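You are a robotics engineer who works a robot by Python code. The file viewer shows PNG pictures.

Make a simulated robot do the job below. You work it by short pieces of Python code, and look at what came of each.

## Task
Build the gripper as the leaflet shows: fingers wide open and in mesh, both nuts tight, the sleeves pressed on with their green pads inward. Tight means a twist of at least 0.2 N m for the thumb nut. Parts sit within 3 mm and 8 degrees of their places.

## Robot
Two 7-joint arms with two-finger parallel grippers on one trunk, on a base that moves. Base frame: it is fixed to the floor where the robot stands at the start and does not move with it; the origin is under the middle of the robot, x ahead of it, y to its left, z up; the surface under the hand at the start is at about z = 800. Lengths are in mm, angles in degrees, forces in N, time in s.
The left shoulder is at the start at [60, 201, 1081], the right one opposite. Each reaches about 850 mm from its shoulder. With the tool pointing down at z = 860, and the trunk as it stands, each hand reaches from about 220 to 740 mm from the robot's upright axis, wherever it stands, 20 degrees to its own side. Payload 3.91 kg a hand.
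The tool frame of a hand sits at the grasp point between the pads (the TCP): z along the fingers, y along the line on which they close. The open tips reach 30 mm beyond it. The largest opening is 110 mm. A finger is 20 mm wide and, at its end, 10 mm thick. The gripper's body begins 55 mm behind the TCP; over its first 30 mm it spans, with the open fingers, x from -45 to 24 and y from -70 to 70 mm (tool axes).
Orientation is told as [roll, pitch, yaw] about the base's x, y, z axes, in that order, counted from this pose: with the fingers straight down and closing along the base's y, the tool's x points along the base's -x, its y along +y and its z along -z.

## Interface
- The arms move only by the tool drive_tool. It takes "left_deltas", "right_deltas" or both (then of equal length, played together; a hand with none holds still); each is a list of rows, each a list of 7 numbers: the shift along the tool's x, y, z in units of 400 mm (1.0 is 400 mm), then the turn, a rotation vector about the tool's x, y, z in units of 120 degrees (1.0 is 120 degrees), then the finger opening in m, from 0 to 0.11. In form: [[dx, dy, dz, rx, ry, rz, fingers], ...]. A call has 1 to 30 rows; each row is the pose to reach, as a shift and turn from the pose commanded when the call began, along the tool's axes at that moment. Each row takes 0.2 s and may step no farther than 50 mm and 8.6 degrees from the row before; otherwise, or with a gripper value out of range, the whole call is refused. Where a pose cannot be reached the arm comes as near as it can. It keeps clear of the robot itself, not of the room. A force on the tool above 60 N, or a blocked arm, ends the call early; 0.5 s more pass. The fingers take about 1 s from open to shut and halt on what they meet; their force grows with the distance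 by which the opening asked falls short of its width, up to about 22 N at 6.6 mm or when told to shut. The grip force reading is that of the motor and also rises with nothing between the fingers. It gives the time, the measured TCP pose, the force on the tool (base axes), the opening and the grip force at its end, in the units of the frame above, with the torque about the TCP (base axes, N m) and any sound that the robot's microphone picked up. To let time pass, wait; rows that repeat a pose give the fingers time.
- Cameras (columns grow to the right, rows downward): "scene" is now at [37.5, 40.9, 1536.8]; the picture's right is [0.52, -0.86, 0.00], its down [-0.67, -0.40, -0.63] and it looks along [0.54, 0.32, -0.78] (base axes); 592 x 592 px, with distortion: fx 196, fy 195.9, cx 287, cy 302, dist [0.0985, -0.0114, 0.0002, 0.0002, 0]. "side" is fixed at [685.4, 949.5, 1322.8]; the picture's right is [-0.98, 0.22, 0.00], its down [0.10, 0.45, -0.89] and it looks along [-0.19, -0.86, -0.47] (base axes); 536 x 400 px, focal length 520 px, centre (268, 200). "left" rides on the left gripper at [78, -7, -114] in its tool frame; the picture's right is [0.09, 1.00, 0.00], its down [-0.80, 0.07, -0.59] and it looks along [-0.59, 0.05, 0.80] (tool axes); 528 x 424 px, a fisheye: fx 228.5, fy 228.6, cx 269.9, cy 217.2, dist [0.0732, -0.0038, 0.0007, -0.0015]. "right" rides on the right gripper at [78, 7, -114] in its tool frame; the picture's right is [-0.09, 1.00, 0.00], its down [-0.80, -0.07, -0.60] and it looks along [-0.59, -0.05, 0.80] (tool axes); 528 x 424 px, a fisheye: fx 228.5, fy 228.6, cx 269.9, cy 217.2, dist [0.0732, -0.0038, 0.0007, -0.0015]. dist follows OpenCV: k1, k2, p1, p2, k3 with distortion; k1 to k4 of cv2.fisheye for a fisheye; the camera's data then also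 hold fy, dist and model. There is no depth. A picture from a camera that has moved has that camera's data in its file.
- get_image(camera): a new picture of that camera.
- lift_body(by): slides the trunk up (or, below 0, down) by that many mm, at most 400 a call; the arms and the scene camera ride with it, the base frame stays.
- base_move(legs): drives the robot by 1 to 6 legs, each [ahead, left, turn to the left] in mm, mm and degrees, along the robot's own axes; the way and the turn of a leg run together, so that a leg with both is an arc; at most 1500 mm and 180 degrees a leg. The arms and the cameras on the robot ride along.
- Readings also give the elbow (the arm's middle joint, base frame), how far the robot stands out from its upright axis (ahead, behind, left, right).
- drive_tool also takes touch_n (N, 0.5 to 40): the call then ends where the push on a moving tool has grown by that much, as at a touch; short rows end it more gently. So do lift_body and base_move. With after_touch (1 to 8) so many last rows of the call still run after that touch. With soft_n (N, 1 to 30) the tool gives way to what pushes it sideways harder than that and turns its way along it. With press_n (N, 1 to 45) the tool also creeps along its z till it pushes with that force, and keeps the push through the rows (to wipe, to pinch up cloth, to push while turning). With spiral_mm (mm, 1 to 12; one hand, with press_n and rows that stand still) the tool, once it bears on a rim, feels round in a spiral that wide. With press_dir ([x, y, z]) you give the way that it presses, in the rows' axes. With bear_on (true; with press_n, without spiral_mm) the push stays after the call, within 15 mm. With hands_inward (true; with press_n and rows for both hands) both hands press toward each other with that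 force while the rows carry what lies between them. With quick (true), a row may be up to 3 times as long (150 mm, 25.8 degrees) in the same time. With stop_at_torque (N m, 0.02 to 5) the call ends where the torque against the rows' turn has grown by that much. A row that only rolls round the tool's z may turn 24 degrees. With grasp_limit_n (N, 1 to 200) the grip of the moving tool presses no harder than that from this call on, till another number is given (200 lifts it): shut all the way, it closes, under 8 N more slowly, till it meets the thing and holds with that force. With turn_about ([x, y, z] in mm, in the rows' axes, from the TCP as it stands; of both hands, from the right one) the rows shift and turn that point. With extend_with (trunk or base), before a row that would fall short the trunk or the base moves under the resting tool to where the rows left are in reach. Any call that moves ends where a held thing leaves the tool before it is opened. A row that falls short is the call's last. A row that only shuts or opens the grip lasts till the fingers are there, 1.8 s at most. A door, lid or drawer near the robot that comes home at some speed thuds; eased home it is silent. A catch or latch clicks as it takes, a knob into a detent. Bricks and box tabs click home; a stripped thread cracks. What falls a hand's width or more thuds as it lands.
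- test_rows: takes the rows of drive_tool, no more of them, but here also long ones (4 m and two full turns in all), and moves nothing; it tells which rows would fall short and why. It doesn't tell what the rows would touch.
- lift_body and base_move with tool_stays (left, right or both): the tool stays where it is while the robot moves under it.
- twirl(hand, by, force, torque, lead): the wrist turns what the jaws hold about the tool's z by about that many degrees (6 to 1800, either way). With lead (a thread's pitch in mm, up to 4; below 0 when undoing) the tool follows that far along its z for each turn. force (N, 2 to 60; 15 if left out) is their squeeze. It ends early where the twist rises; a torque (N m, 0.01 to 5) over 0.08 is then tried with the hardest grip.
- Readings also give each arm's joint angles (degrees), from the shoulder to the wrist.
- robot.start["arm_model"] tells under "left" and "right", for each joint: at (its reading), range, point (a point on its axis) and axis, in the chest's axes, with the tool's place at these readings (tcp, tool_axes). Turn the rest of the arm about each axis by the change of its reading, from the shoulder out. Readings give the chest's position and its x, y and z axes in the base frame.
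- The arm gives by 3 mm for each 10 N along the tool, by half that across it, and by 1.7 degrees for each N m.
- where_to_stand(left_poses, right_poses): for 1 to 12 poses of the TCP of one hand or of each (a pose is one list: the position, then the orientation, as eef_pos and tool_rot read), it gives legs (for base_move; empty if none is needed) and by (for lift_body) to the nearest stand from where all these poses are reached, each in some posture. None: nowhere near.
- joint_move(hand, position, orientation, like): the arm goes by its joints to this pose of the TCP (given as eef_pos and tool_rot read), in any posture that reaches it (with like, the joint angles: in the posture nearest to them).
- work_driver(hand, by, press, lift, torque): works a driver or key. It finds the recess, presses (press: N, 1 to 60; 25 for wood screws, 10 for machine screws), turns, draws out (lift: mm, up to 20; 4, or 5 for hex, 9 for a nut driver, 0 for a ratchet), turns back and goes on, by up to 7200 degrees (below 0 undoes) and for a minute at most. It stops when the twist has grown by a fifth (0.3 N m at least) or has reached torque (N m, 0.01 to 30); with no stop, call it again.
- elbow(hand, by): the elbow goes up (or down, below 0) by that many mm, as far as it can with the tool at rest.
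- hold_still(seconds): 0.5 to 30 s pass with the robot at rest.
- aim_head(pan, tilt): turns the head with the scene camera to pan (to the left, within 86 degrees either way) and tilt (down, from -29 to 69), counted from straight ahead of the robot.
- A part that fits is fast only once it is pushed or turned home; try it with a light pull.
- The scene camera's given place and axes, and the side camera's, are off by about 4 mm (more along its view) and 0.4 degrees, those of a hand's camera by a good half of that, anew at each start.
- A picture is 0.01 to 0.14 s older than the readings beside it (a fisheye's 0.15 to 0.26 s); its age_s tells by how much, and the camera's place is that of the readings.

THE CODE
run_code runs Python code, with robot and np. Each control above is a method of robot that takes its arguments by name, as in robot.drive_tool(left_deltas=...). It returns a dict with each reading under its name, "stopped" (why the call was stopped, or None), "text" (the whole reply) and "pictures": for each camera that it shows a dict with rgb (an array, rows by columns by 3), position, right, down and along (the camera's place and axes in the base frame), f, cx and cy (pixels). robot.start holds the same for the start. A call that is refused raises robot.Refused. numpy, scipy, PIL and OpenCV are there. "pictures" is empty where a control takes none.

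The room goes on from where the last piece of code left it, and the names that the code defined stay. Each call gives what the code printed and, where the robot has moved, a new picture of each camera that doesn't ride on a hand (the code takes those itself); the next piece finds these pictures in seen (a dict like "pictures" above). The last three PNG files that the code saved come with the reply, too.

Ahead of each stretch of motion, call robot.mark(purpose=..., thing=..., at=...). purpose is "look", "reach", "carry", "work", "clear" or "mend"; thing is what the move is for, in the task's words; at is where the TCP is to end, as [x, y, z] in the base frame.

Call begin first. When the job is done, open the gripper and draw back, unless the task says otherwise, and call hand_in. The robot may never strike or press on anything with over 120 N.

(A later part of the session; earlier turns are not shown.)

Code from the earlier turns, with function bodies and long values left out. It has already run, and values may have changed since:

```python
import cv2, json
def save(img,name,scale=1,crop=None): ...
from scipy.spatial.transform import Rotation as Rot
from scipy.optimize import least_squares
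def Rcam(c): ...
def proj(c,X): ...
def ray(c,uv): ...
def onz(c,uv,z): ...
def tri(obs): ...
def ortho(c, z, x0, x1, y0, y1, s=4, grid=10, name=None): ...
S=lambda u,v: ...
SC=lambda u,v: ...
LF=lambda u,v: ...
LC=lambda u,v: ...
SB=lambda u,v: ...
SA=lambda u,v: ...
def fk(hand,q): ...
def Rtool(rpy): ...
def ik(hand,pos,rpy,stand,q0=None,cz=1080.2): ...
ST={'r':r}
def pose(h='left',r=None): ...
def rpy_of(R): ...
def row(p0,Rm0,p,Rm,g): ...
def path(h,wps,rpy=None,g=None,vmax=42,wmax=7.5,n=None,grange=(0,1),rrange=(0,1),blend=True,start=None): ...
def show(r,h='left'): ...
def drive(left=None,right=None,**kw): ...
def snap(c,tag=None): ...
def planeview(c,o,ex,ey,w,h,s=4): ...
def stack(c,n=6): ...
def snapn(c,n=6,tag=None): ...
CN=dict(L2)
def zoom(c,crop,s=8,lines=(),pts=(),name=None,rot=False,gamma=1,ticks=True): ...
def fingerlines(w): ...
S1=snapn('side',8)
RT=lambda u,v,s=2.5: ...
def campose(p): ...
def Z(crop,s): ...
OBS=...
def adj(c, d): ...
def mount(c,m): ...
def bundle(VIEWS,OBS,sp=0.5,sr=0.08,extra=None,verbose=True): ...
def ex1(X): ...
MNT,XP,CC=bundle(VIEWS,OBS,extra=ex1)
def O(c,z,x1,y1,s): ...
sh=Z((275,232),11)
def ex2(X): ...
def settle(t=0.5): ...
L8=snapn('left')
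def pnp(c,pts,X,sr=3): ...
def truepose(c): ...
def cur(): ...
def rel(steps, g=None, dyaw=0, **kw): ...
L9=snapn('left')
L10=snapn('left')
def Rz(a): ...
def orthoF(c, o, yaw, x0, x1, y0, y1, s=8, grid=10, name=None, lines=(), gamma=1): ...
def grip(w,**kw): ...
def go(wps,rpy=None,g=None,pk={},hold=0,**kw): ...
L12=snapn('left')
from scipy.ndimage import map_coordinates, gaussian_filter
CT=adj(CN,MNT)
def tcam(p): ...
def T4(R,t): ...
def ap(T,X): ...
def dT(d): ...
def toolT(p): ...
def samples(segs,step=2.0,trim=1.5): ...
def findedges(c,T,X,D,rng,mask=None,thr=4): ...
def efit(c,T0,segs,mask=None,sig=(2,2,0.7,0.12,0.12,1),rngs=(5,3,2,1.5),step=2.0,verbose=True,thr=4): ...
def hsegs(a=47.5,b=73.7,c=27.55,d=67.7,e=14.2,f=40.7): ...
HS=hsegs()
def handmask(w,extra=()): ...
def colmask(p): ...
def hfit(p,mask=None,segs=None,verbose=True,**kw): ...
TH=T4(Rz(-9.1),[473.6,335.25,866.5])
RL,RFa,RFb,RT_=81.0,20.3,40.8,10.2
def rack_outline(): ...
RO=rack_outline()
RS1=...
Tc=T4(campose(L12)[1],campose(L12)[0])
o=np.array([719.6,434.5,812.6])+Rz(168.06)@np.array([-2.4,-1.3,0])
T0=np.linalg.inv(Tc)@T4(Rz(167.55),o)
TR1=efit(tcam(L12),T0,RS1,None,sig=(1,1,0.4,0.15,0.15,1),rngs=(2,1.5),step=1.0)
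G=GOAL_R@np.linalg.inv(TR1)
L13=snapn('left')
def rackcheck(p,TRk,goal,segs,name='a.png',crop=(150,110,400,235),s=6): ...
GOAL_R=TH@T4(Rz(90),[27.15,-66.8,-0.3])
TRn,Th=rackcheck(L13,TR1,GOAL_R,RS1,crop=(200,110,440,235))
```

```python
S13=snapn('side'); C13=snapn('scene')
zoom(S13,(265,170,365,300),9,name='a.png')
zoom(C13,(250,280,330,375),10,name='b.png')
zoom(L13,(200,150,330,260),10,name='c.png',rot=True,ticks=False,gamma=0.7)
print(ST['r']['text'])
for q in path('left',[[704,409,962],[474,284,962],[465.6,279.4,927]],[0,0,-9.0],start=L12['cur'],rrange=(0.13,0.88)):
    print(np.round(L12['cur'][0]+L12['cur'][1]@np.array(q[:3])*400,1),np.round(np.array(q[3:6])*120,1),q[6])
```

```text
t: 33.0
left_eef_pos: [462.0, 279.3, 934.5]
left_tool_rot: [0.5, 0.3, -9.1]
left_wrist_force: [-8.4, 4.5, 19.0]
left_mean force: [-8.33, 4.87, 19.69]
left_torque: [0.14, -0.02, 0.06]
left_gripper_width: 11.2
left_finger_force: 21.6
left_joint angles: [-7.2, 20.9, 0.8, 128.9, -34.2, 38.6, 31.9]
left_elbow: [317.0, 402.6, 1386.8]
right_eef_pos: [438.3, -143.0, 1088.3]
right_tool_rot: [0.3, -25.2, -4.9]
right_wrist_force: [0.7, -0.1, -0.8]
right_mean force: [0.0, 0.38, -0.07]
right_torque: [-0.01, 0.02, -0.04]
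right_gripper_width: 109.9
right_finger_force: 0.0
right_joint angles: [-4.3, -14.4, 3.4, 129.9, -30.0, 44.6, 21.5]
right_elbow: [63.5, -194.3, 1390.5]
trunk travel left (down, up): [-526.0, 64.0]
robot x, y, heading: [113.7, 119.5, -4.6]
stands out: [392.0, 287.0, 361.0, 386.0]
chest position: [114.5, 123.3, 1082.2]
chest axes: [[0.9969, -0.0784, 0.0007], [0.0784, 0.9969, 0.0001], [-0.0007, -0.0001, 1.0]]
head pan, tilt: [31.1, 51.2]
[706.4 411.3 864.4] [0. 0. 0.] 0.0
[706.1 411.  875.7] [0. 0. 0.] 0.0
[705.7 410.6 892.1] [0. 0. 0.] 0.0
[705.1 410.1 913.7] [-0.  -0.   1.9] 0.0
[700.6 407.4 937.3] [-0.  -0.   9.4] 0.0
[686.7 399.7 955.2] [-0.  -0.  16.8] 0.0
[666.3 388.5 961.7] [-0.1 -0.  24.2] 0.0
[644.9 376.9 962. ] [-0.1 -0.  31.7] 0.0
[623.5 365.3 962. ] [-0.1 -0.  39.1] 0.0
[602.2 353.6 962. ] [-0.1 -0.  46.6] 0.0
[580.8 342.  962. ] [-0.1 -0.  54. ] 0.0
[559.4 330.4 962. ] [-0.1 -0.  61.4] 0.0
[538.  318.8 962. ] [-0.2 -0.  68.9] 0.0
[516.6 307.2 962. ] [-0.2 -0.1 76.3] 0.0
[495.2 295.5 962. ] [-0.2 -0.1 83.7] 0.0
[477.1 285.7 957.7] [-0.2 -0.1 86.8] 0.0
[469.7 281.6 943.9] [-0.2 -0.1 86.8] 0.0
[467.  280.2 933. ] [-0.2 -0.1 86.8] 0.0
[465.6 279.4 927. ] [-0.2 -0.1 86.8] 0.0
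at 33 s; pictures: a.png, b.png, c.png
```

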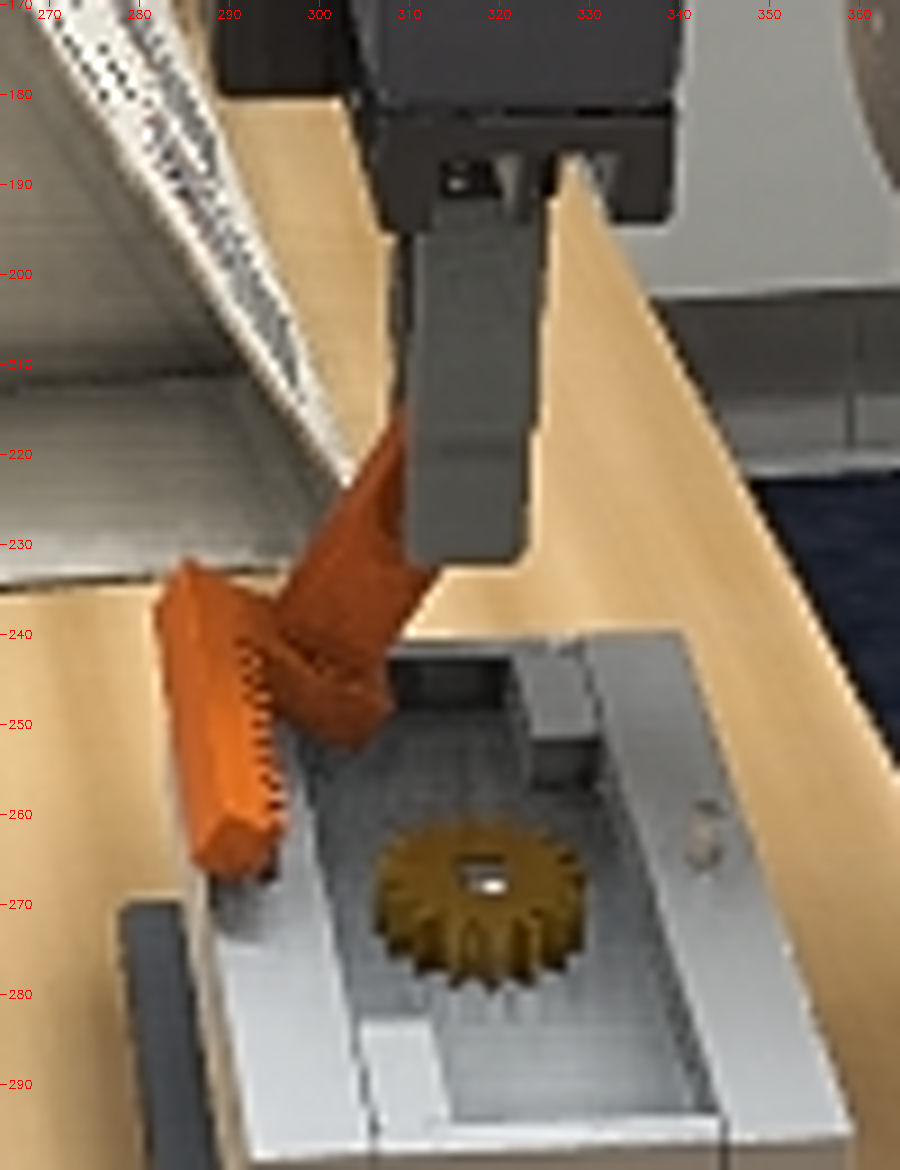

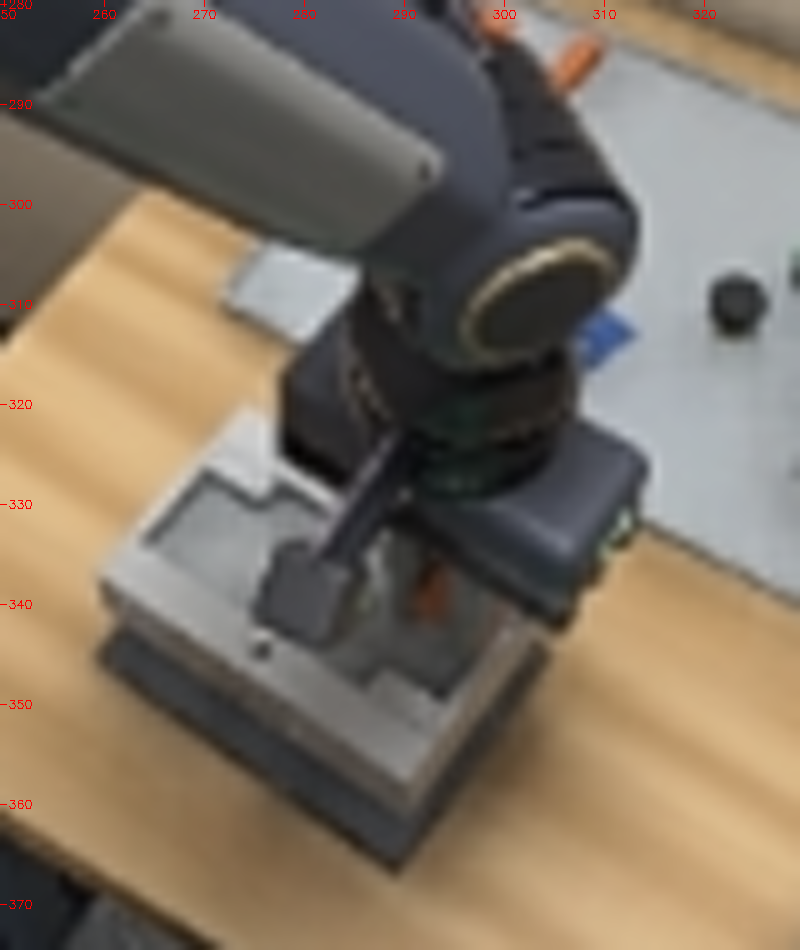

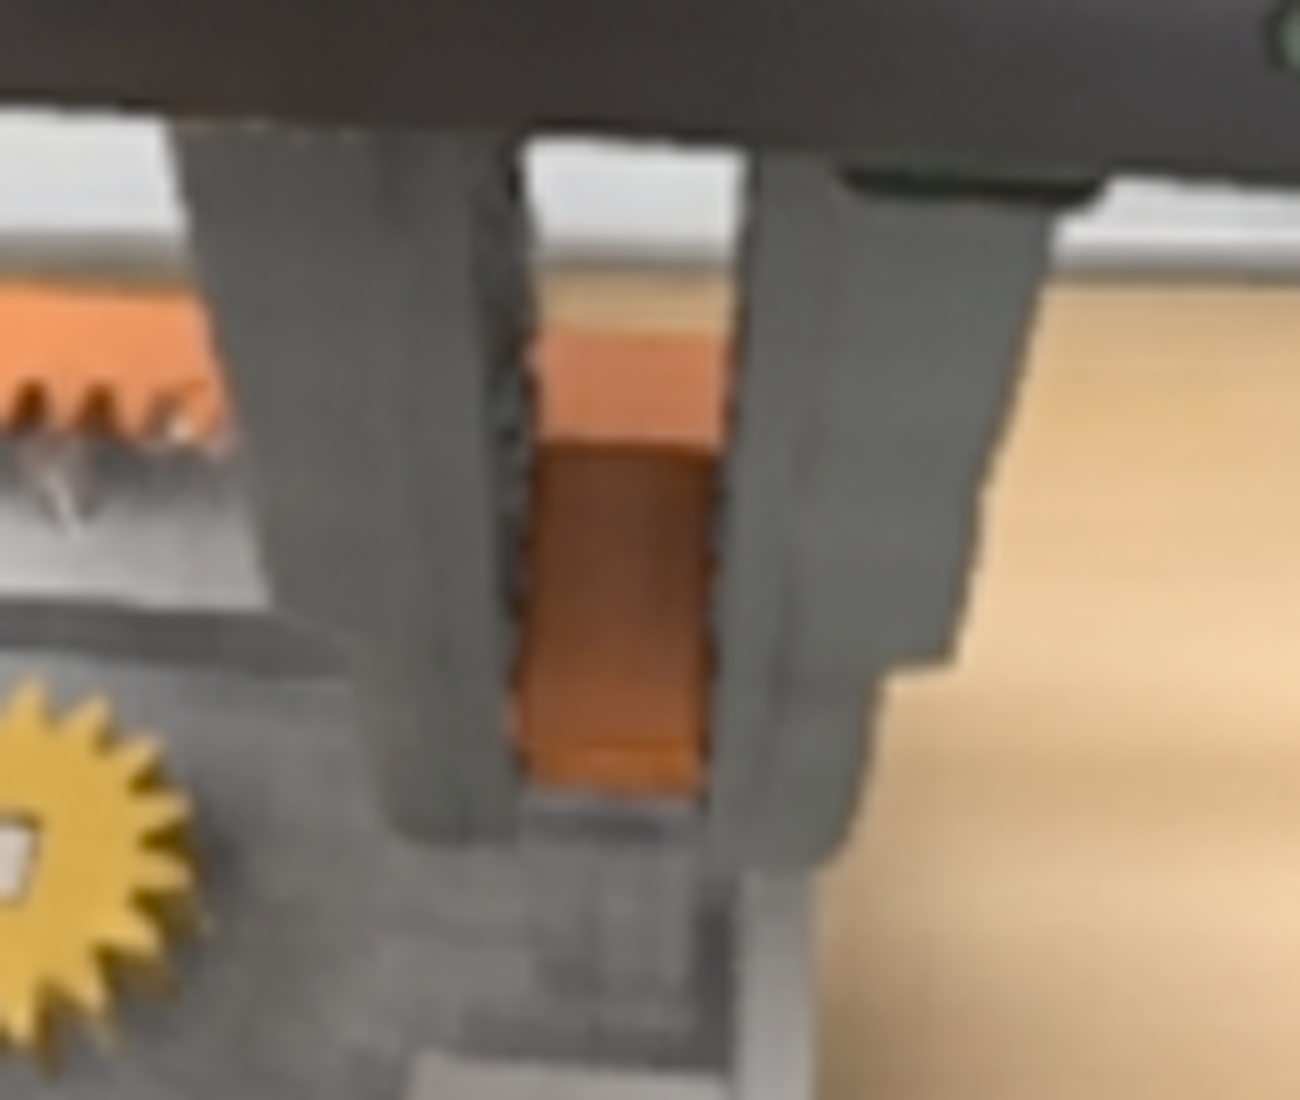

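```python
Hm={'H++':(47.5,73.7,0),'H+-':(47.5,-73.7,0),'H--':(-47.5,-73.7,0),'H-+':(-47.5,73.7,0),'I+-':(27.55,-67.7,0),'I-+':(-27.55,67.7,0),'B1':(-14.2,-40.7,0),'B2':(-27.3,-40.7,0),'B3':(-14.2,-67.5,0),'B4':(14.2,67.7,0)}
W={k:ap(TH,v) for k,v in Hm.items()}
T1=T4(Rz(167.55),np.array([719.6,434.5,812.6])+Rz(168.06)@np.array([-1.0,-0.3,0]))
T2=T4(Rz(-8.9),np.array([759,375,812.6])+Rz(-8.5)@np.array([0.3,-0.6,0]))
W.update({'f1a':ap(T1,(0,0,0)),'f1c':ap(T1,(RFa,RFb,0)),'r1end':ap(T1,(RL,0,0)),'f2a':ap(T2,(0,0,0)),'f2b':ap(T2,(0,RFb,0)),'r2end':ap(T2,(RL,0,0)),'f2b_bot':ap(T2,(0,RFb,-RT_)),'pin':np.array([800.3,298.7,812.5])})
SCAL=pnp(S1,{k:OBS[k]['S'] for k in W},W,sr=0.5)
def scam(p): return dict(SCAL,rgb=p['rgb'])
for k in W: print(k,np.round(proj(SCAL,W[k])-OBS[k]['S'],1),end='; ')
print()
for nm,uv in (('far stud top',sh(214,322)),('near stud top',sh(756,305))):
    xy=ap(TH,(37.3 if 'far' in nm else -37.3,0,0)); zs=np.arange(870,890,.1); e=[np.linalg.norm(proj(SCAL,[xy[0],xy[1],z])-uv) for z in zs]; print(nm,zs[np.argmin(e)],min(e))
s13=Z((265,170),9)
obsS=[((RL,0,0),s13(232,815)),((RL,0,-RT_),s13(193,860)),((0,0,0),s13(187,562)),((0,0,-RT_),s13(155,608)),((RFa,RFb,0),s13(392,712)),((RFa,RFb,-RT_),s13(355,752))]
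obsL=[((RL,0,0),(339.75,231.1)),((RL,8,0),(340.1,222.75))]
Tt13=TH@np.linalg.inv(Th)
def f(d):
    T=dT(d)@TR1
    return np.concatenate([proj(SCAL,ap(Tt13@T,X))-uv for X,uv in obsS]+[proj(CT,ap(T,X))-uv for X,uv in obsL]+[[d[1]/0.5,d[3]/1.5,d[5]/1.5]])
s=least_squares(f,[0,0,0,0,-30,0]); TRb=dT(s.x)@TR1; print(np.round(s.x,1),np.round(s.fun,1))
A=np.linalg.inv(Th)@TRb
POST=[(10.15,16.8,58),(10.15,36.8,58),(10.15,36.8,0),(10.15,16.8,0)]
print('post in tool',np.round(ap(TRb,POST),1),'was',np.round(ap(TR1,POST),1))
for X in [(0,RFb,-RT_),(0,RFb,0),(0,0,-RT_),(66,0,-RT_),(66,8,-RT_),(66,12.7,-RT_),(66,12.7,0)]: print(X,'in H',np.round(ap(A,X),1))
zoom(scam(S13),(265,170,365,300),9,[ap(Tt13@TRb,RO),ap(Tt13@TRb,POST+POST[:1])]+[ap(TH,q) for q in HS],name='a.png');
```

```text
pnp [-1.19  2.94 -7.69 -0.36 -0.13  0.28] rms 0.46
H++ [-1.5  0.1]; H+- [-0.9 -0.1]; H-- [ 0.5 -0. ]; H-+ [ 0.8 -0.1]; I+- [-0.3  0.4]; I-+ [-0.2  0.2]; B1 [ 0.3 -0.2]; B2 [ 0.3 -0.2]; B3 [-0.3 -0.2]; B4 [0.3 0.5]; f1a [0.1 0.2]; f1c [ 0.8 -0.1]; r1end [0.5 0.3]; f2a [-0.1 -0.1]; f2b [-0.1 -0.7]; r2end [-0.6  0.1]; f2b_bot [ 0.1 -0.3]; pin [0.5 0.3]; 
far stud top 878.4000000000019 0.35777618278408974
near stud top 878.0000000000018 0.027073506025936125
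[ -2.7   0.   19.3  -0.5 -29.8   0.1] [-1.  -0.5 -0.2 -0.3 -0.6 -0.2 -0.2 -0.4 -0.1  0.   0.7  0.4 -0.2 -0.4
  0.5 -0.6  0.1 -0.3  0.1]
post in tool [[ -4.8  -0.4   4.1]
 [ 12.5  -0.3  14.1]
 [-16.3   0.2  64.4]
 [-33.7   0.1  54.4]] was [[ -9.4  -0.3 -12.1]
 [ 10.6  -0.3 -12.1]
 [ 10.5  -0.3  45.9]
 [ -9.5  -0.3  45.9]]
(0, 40.8, -10.2) in H [ 14.7 -66.5  -6.7]
(0, 40.8, 0) in H [  9.6 -66.6   2.1]
(0, 0, -10.2) in H [ 50.  -66.9  13.6]
(66, 0, -10.2) in H [50.3 -0.9 14.7]
(66, 8, -10.2) in H [43.3 -0.8 10.7]
(66, 12.7, -10.2) in H [39.3 -0.8  8.4]
(66, 12.7, 0) in H [34.2 -0.9 17.2]
at 33 s; pictures: a.png
```

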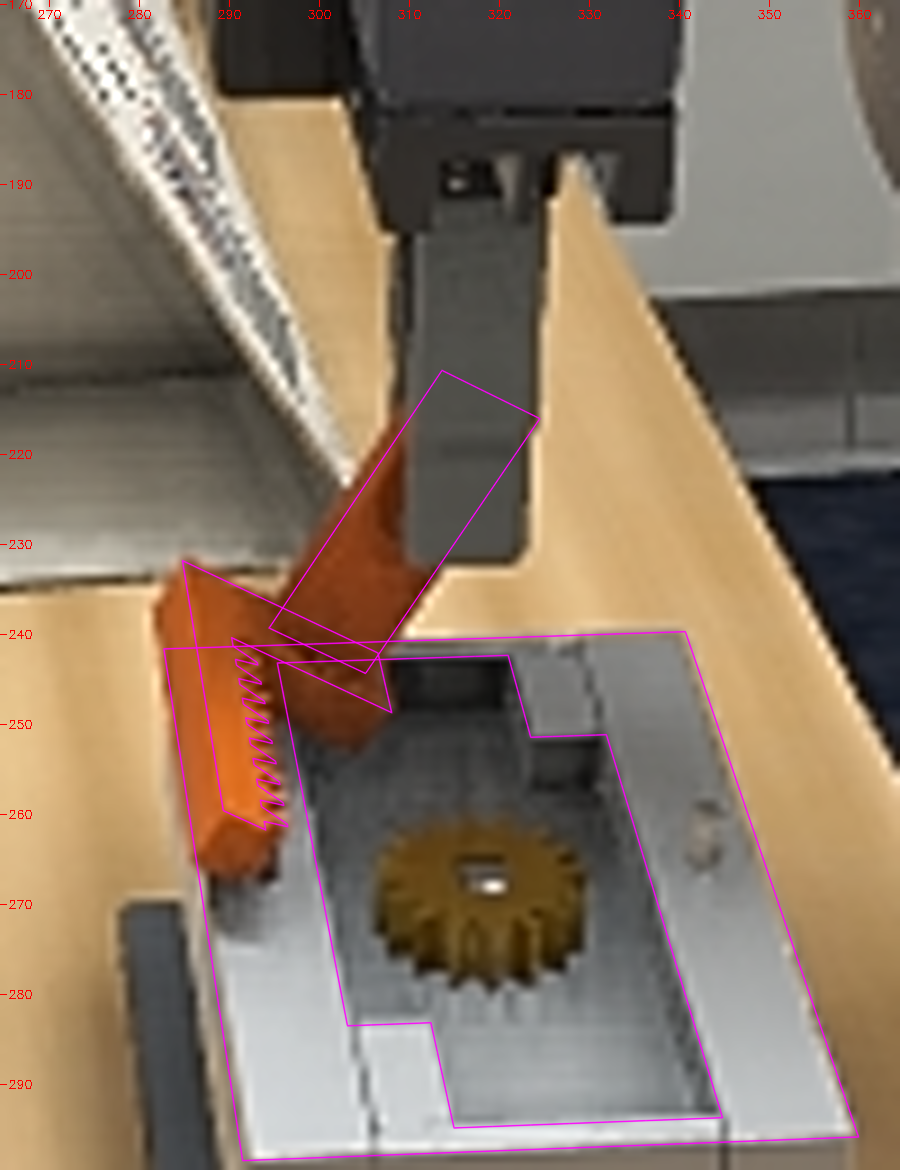

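```python
def rowsT(T0,Ts,g):
    return [row(T0[:3,3],T0[:3,:3],T[:3,3],T[:3,:3],g) for T in Ts]
def curT(): p,R=cur(); return T4(R,p)
Tcmd=T4(Rtool([0,0,-9.0]),[465.6,279.4,927])
ref=T4(np.eye(3),[10.15,26.8,-RT_])       # point under the post
Pa=Tcmd@TRb@ref; Pb=T4(np.eye(3),[0,0,27])@GOAL_R@ref
print(np.round(Pa[:3,3],1),np.round(Pb[:3,3],1))
rv=Rot.from_matrix(Pb[:3,:3]@Pa[:3,:3].T).as_rotvec()
Ts=[]
for up,k in [(6,0),(15,0),(24,0.05),(29,0.2),(30,0.4),(29,0.62),(27,0.82),(25,0.95),(None,1)]:
    xy=Pa[:2,3]*(1-k)+Pb[:2,3]*k; z=Pb[2,3] if up is None else Pa[2,3]+up
    Pk=T4(Rot.from_rotvec(rv*k).as_matrix()@Pa[:3,:3],[xy[0],xy[1],z]); Rk=Pk@np.linalg.inv(ref)
    Ts.append(Rk@np.linalg.inv(TRb))
    low=ap(np.linalg.inv(TH)@Rk,[(0,RFb,-RT_),(66,12.7,-RT_),(66,0,-RT_)])
    print(np.round(Ts[-1][:3,3],1),np.round(rpy_of(Ts[-1][:3,:3]),1),np.round(low[:,[0,2]],1).tolist())
rows=rowsT(Tcmd,Ts,0.0)
print(robot.test_rows(left_deltas=[[float(x) for x in q] for q in rows])['text'])
```

```text
[495.3 274.9 858.7] [465.  279.3 883. ]
[465.6 279.4 933. ] [ 0.  0. -9.] [[18.9, -8.8], [43.2, 5.8], [54.2, 12.1]]
[465.6 279.4 942. ] [ 0.  0. -9.] [[18.9, 0.2], [43.2, 14.8], [54.2, 21.1]]
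[465.9 279.4 951.8] [-0.   1.5 -9. ] [[17.2, 9.5], [41.8, 23.4], [53.0, 29.5]]
[466.7 279.2 958.8] [-0.1  6.  -9. ] [[12.1, 15.5], [37.8, 27.4], [49.4, 32.5]]
[468.1 279.1 961.7] [-0.2 11.9 -9. ] [[5.4, 17.9], [32.2, 26.9], [44.2, 30.8]]
[469.8 278.8 962. ] [-0.3 18.5 -9. ] [[-1.7, 18.5], [25.8, 24.2], [38.3, 26.7]]
[471.4 278.6 960.3] [-0.4 24.5 -9. ] [[-8.1, 17.9], [19.9, 20.7], [32.6, 21.8]]
[472.4 278.5 958.1] [-0.5 28.4 -9. ] [[-12.1, 16.9], [16.0, 17.6], [28.7, 18.0]]
[472.8 278.4 957.2] [-0.5 29.8 -9. ] [[-13.7, 16.5], [14.4, 16.5], [27.1, 16.5]]
every row is in reach
at 33 s; pictures: scene, side
```

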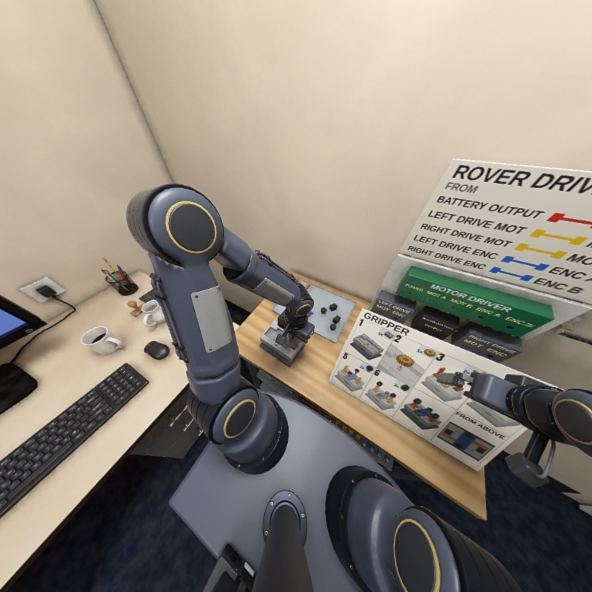

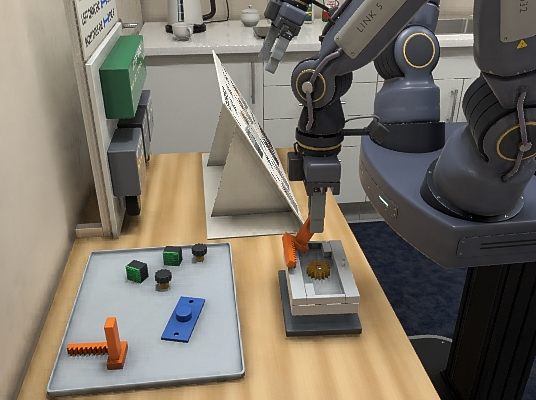

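```python
robot.mark(purpose='mend',thing='first rack finger',at=[472.8,278.4,957.2])
r=drive(rowsT(Tcmd,Ts[:3],0.0)); Tcmd=Ts[2]
settle(1.0)
L14=snapn('left'); S14=snapn('side'); Th=hfit(L14); Tt=TH@np.linalg.inv(Th)
zoom(scam(S14),(265,160,365,290),8,[ap(Tt@TRb,RO),ap(Tt@TRb,POST+POST[:1])],name='a.png');
zoom(tcam(L14),(200,150,370,260),8,[ap(TRb,RO)],name='b.png',rot=True,ticks=False,gamma=0.7);
```

```text
t 34.6 stopped None pos [465.9, 276.6, 949.2] rot [0.1, 1.6, -9.1] F [-0.2, 0.5, 0.3] T [-0.02, 0.02, -0.01] w 11.2 gf 21.9 q [-7.0, 19.2, 2.4, 126.9, -30.7, 43.1, 29.3]
   | left joints allow a turn about the tool's z of: [230.0, -230.0]
t 35.6 stopped None pos [465.9, 276.7, 949.2] rot [0.1, 1.6, -9.1] F [0.5, 0.1, -0.5] T [0.0, -0.01, -0.02] w 11.2 gf 22.0 q [-7.0, 19.2, 2.4, 126.9, -30.7, 43.1, 29.3]
   cam-tcp [465.34 276.89 949.94] [ 0.11  1.52 -9.13]
efit d [-0.38 -0.08 -0.51  0.1   0.24 -0.03] n 345 mad 0.19 per seg [(40, 0.13), (47, -0.03), (73, 0.26), (29, -0.06), (33, -0.12), (53, -0.26), (12, -0.22), (20, -0.11), (13, -0.37), (13, -0.46), (6, 0.0), (6, 0.06)]
  housing in base [473.21 335.23 865.99] [ 0.1   0.24 -9.13]
at 36 s; pictures: scene, side, a.png, b.png
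```

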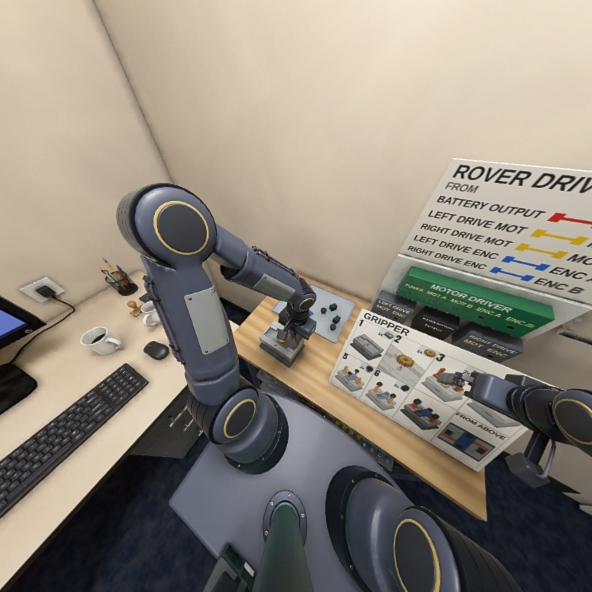

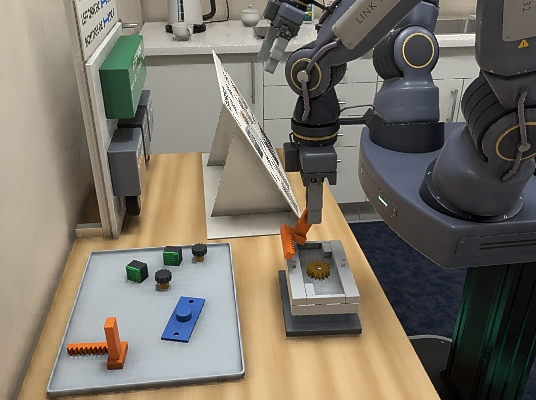

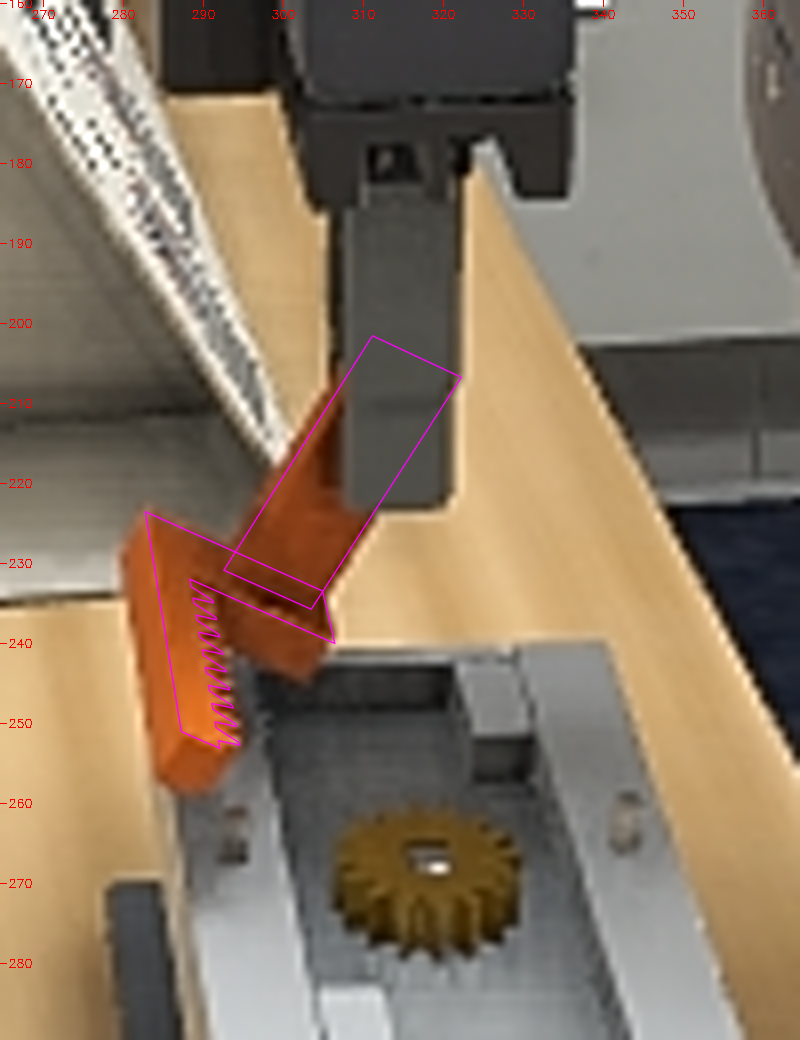

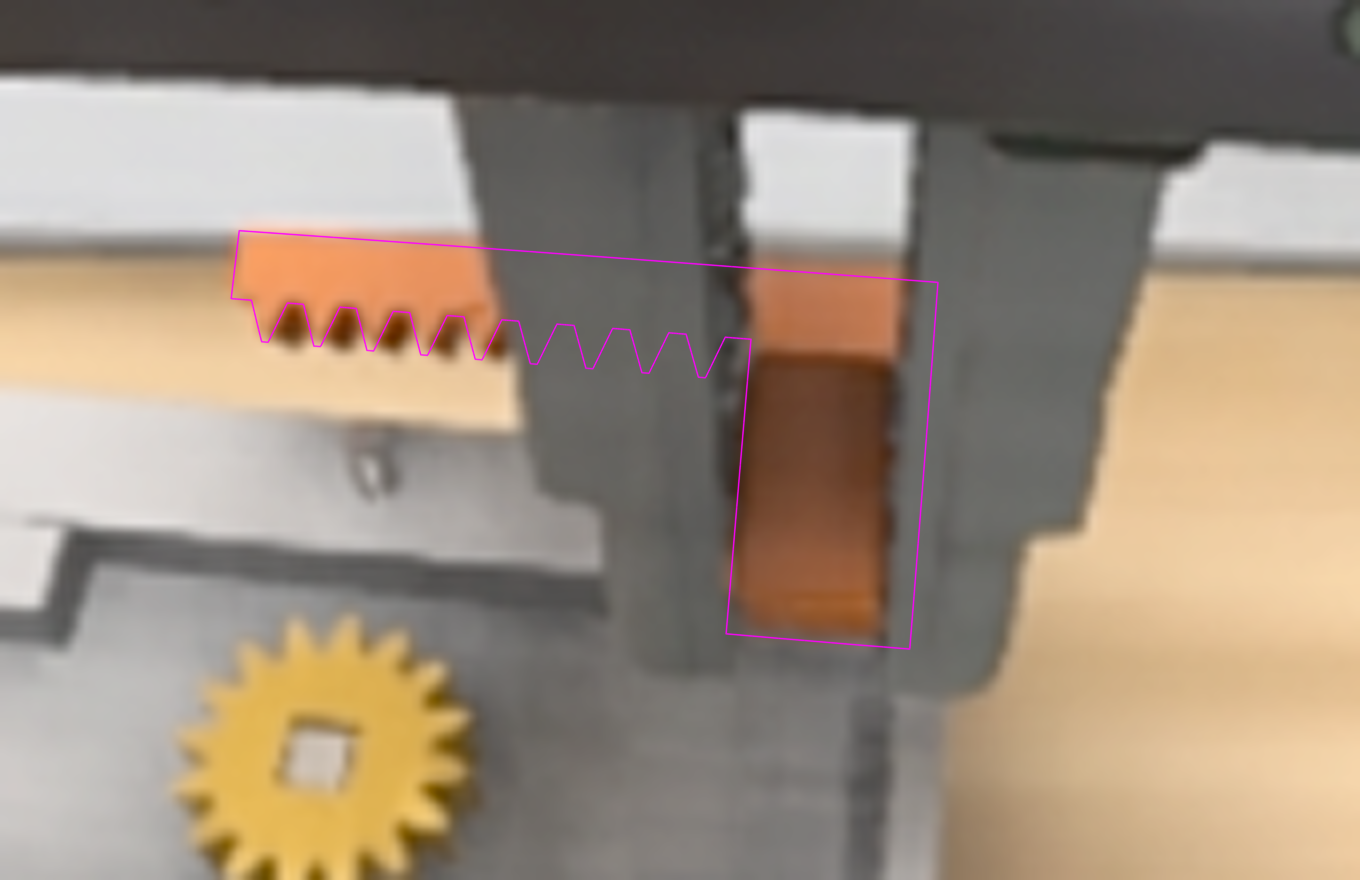

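```python
r=drive(rowsT(Tt,Ts[3:],0.0))
settle(0.5)
L15=snapn('left'); S15=snapn('side'); Th=hfit(L15); Tt=TH@np.linalg.inv(Th)
zoom(scam(S15),(265,170,365,300),8,[ap(Tt@TRb,RO),ap(Tt@TRb,POST+POST[:1])],name='a.png');
zoom(tcam(L15),(200,130,400,260),7,[ap(TRb,RO)]+[ap(Th,q) for q in HS],name='b.png',rot=True,ticks=False,gamma=0.7);
zoom(tcam(L15),(200,130,400,260),7,name='c.png',rot=True,ticks=False,gamma=0.7);
print(np.round(np.linalg.inv(Th)@TRb,3))
```

```text
t 37.2 stopped None pos [473.1, 279.7, 957.4] rot [-0.5, 30.4, -9.0] F [0.8, -0.5, -0.8] T [0.0, 0.02, -0.01] w 11.2 gf 22.4 q [-3.3, 34.1, 3.5, 106.1, -17.9, 74.7, 18.1]
   | left joints allow a turn about the tool's z of: [230.0, -230.0]
t 37.7 stopped None pos [473.2, 279.7, 957.5] rot [-0.3, 30.2, -9.0] F [-0.9, 1.6, 0.3] T [0.02, 0.01, -0.01] w 11.2 gf 22.1 q [-3.3, 34.1, 3.5, 106.1, -18.0, 74.6, 18.1]
   cam-tcp [473.72 279.94 957.11] [-0.29 30.2  -9.02]
efit d [-1.91  0.68 -1.26  0.11 -0.02 -0.11] n 235 mad 0.18 per seg [None, (46, 0.01), (73, 0.18), (12, 0.03), (6, -0.08), (53, -0.3), None, (20, -0.02), (13, -0.38), (4, -0.73), (2, -0.8), (6, 0.12)]
  housing in base [471.82 336.22 865.24] [ 0.11 -0.02 -9.21]
[[-0.0000e+00 -1.0000e+00  6.0000e-03  2.9412e+01]
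 [ 1.0000e+00 -0.0000e+00 -1.0000e-03 -6.5557e+01]
 [ 1.0000e-03  6.0000e-03  1.0000e+00  2.7860e+01]
 [ 0.0000e+00  0.0000e+00  0.0000e+00  1.0000e+00]]
at 38 s; pictures: scene, side, a.png, b.png, c.png
```

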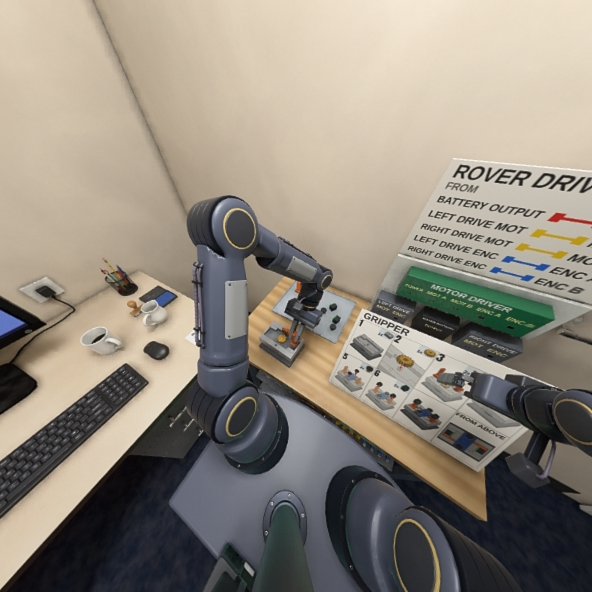

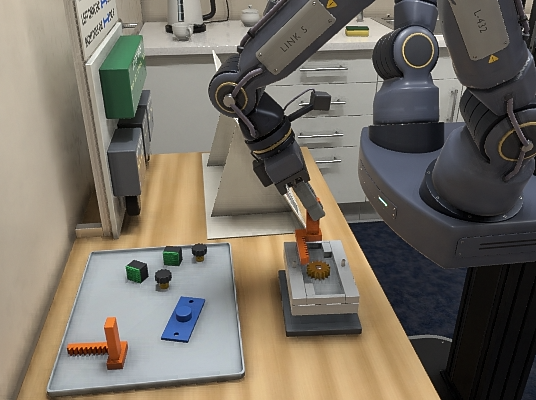

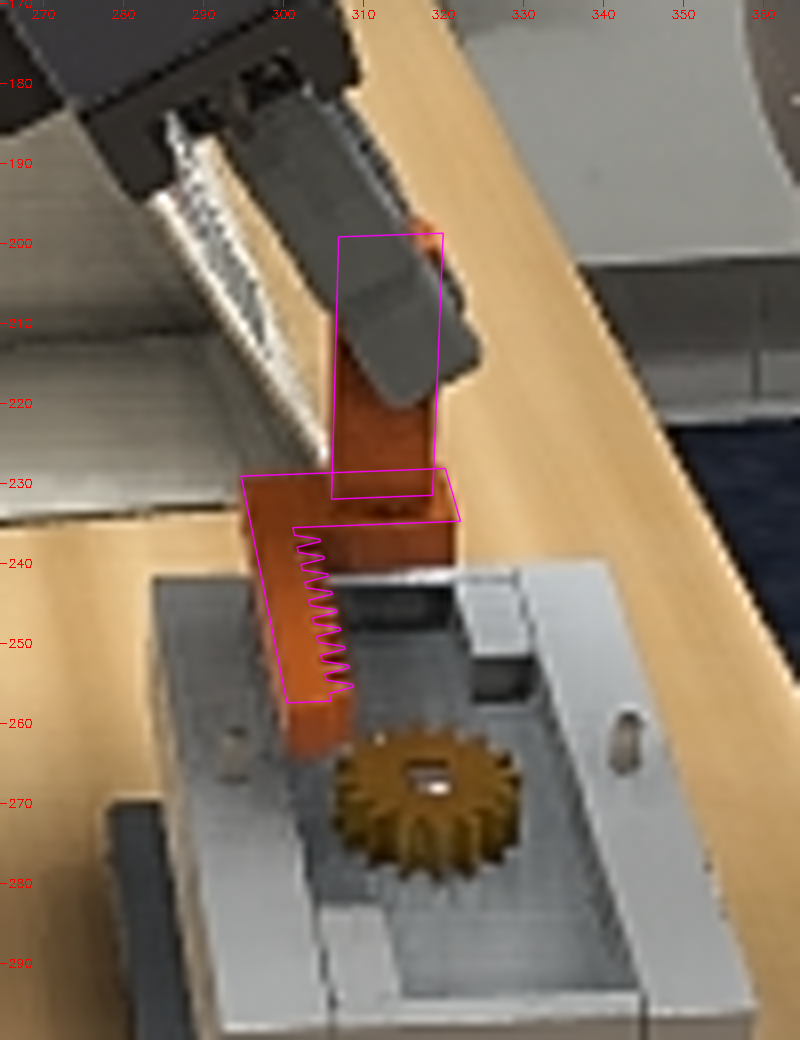

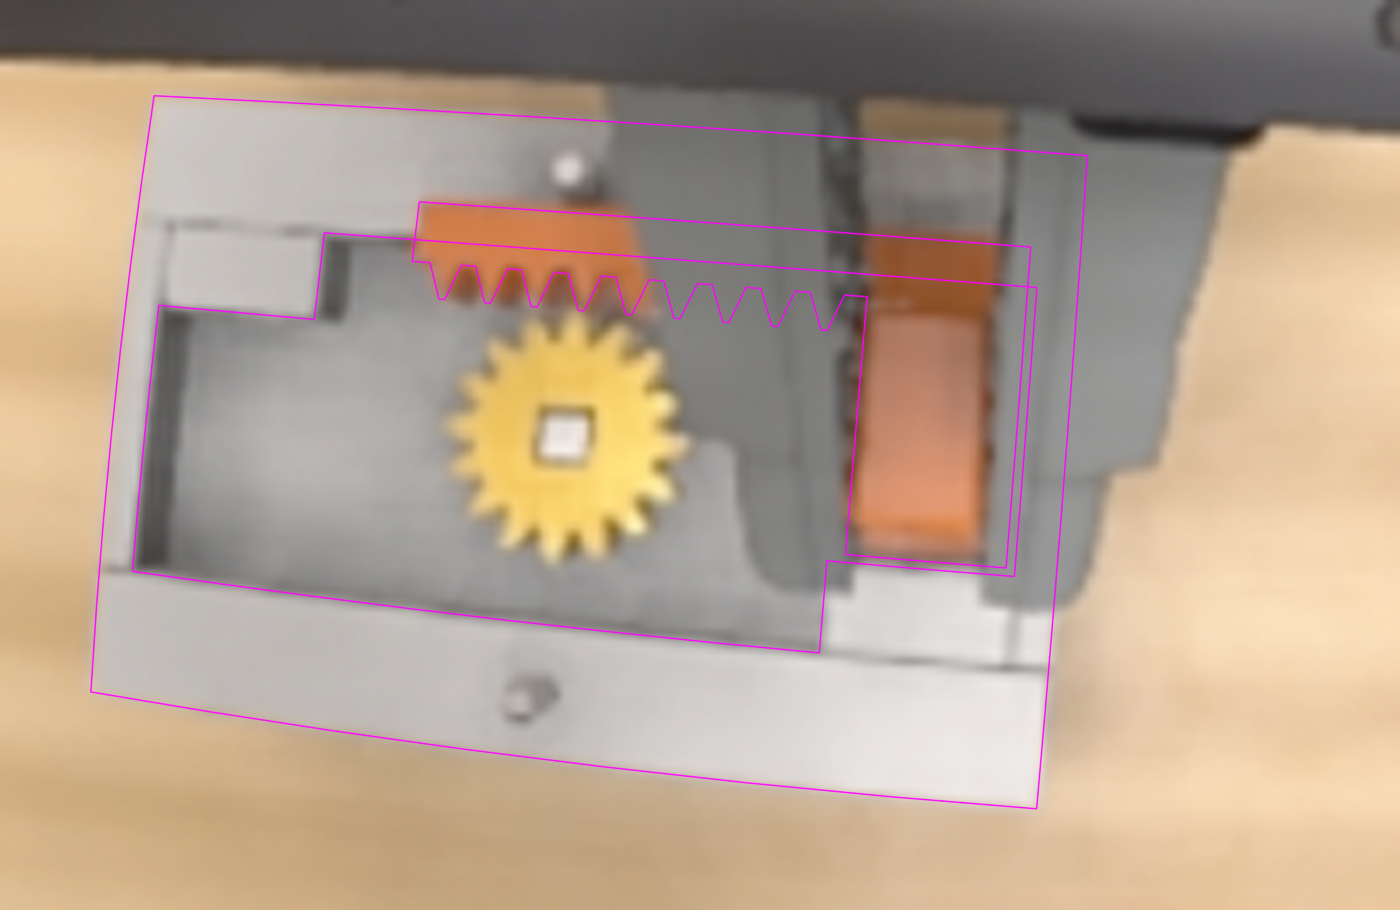

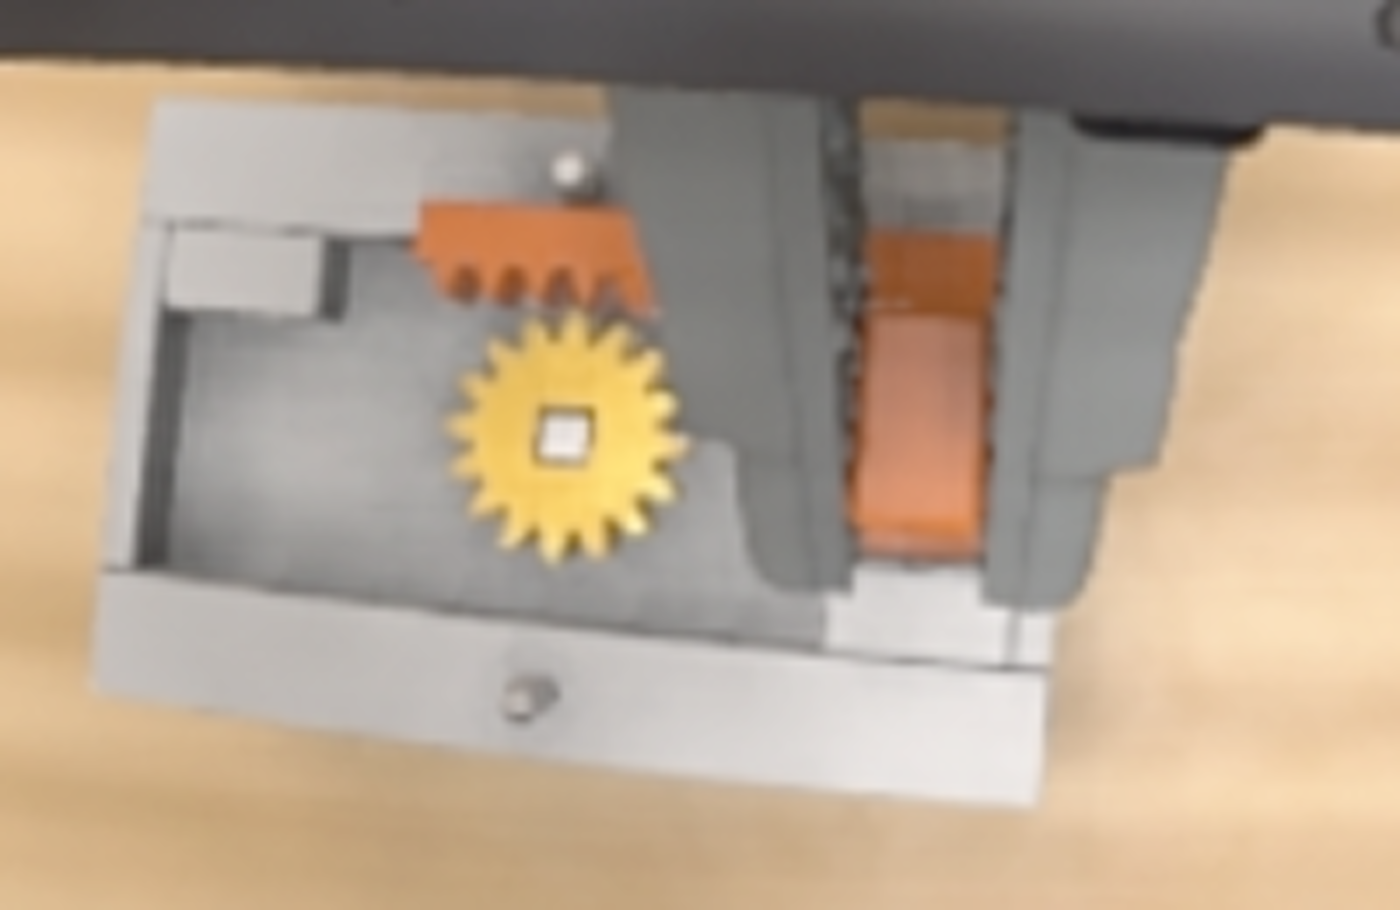

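```python
def jfit(T0,views,sig,rngs=(3,2,1.5),step=1.0):
    # views: (camera, transform from T0's parent frame to the camera's frame, segments, weight in px)
    d=np.zeros(6); sig=np.array(sig,float); SS=[samples(v[2],step,1.0) for v in views]
    for rng in rngs:
        F=[findedges(v[0],v[1]@T0@dT(d),s[0],s[1],rng) for v,s in zip(views,SS)]
        def res(d): return [((proj(v[0],ap(v[1]@T0@dT(d),s[0]))-e[0])*e[1]).sum(1) for v,s,e in zip(views,SS,F)]
        d=least_squares(lambda d:np.concatenate([r_[e[2]]/v[3] for r_,e,v in zip(res(d),F,views)]+[d/sig]),d,loss='soft_l1').x
    print('jfit',np.round(d,2))
    for r_,e,s in zip(res(d),F,SS): print('   ',[round(float(np.median(r_[e[2]&(s[2]==i)])),2) if (e[2]&(s[2]==i)).any() else None for i in range(s[2].max()+1)])
    return T0@dT(d)
PH=58.3
segL=[((58,0,0),(RL,0,0)),((RL,0,0),(RL,8,0)),((5,0,0),(15,0,0)),((5,RFb,0),(15,RFb,0)),((5,16.8,PH),(15,16.8,PH)),((5,36.8,PH),(15,36.8,PH))]
segS=[((0,0,0),(RL,0,0)),((RL,0,0),(RL,8,0)),((RL,0,-RT_),(RL,8,-RT_)),((RL,0,0),(RL,0,-RT_)),((RFa,RFb,0),(RFa,RFb,-RT_)),((RFa,20,-RT_),(RFa,RFb,-RT_)),((0,0,0),(0,14,0)),((16.15,36.8,8),(16.15,36.8,22)),((4.15,16.8,4),(4.15,16.8,22))]
TRc=jfit(TRb,[(tcam(L15),np.eye(4),segL,0.4),(scam(S15),Tt,segS,1.0)],(0.4,1.5,1.5,1.5,0.3,0.6))
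A=np.linalg.inv(Th)@TRc; Gh=np.linalg.inv(TH)@GOAL_R
print('origin',np.round(A[:3,3],2),'tip',np.round(ap(A,[66.8,0,0]),2),'rot err',np.round(np.degrees(Rot.from_matrix(A[:3,:3]@Gh[:3,:3].T).as_rotvec()),2))
PT=[(4.15,16.8,PH),(16.15,16.8,PH),(16.15,36.8,PH),(4.15,36.8,PH),(4.15,16.8,PH)]
zoom(tcam(L15),(230,160,360,245),11,[ap(TRc,RO),ap(TRc,PT)],name='b.png',rot=True,ticks=False,gamma=0.8);
zoom(scam(S15),(280,190,340,270),12,[ap(Tt@TRc,q) for q in segS],name='a.png');
```

```text
jfit [ 0.39 -1.07 -1.12 -0.62  0.4   0.25]
    [0.15, -0.03, -0.15, 1.91, -1.12, 0.86]
    [-0.46, 0.62, 0.11, 0.6, 0.22, -1.13, 0.59, 0.29, -0.47]
origin [ 30.47 -65.16  26.74] tip [30.15  1.64 26.36] rot err [-0.32 -0.25  0.28]
at 38 s; pictures: b.png, a.png
```

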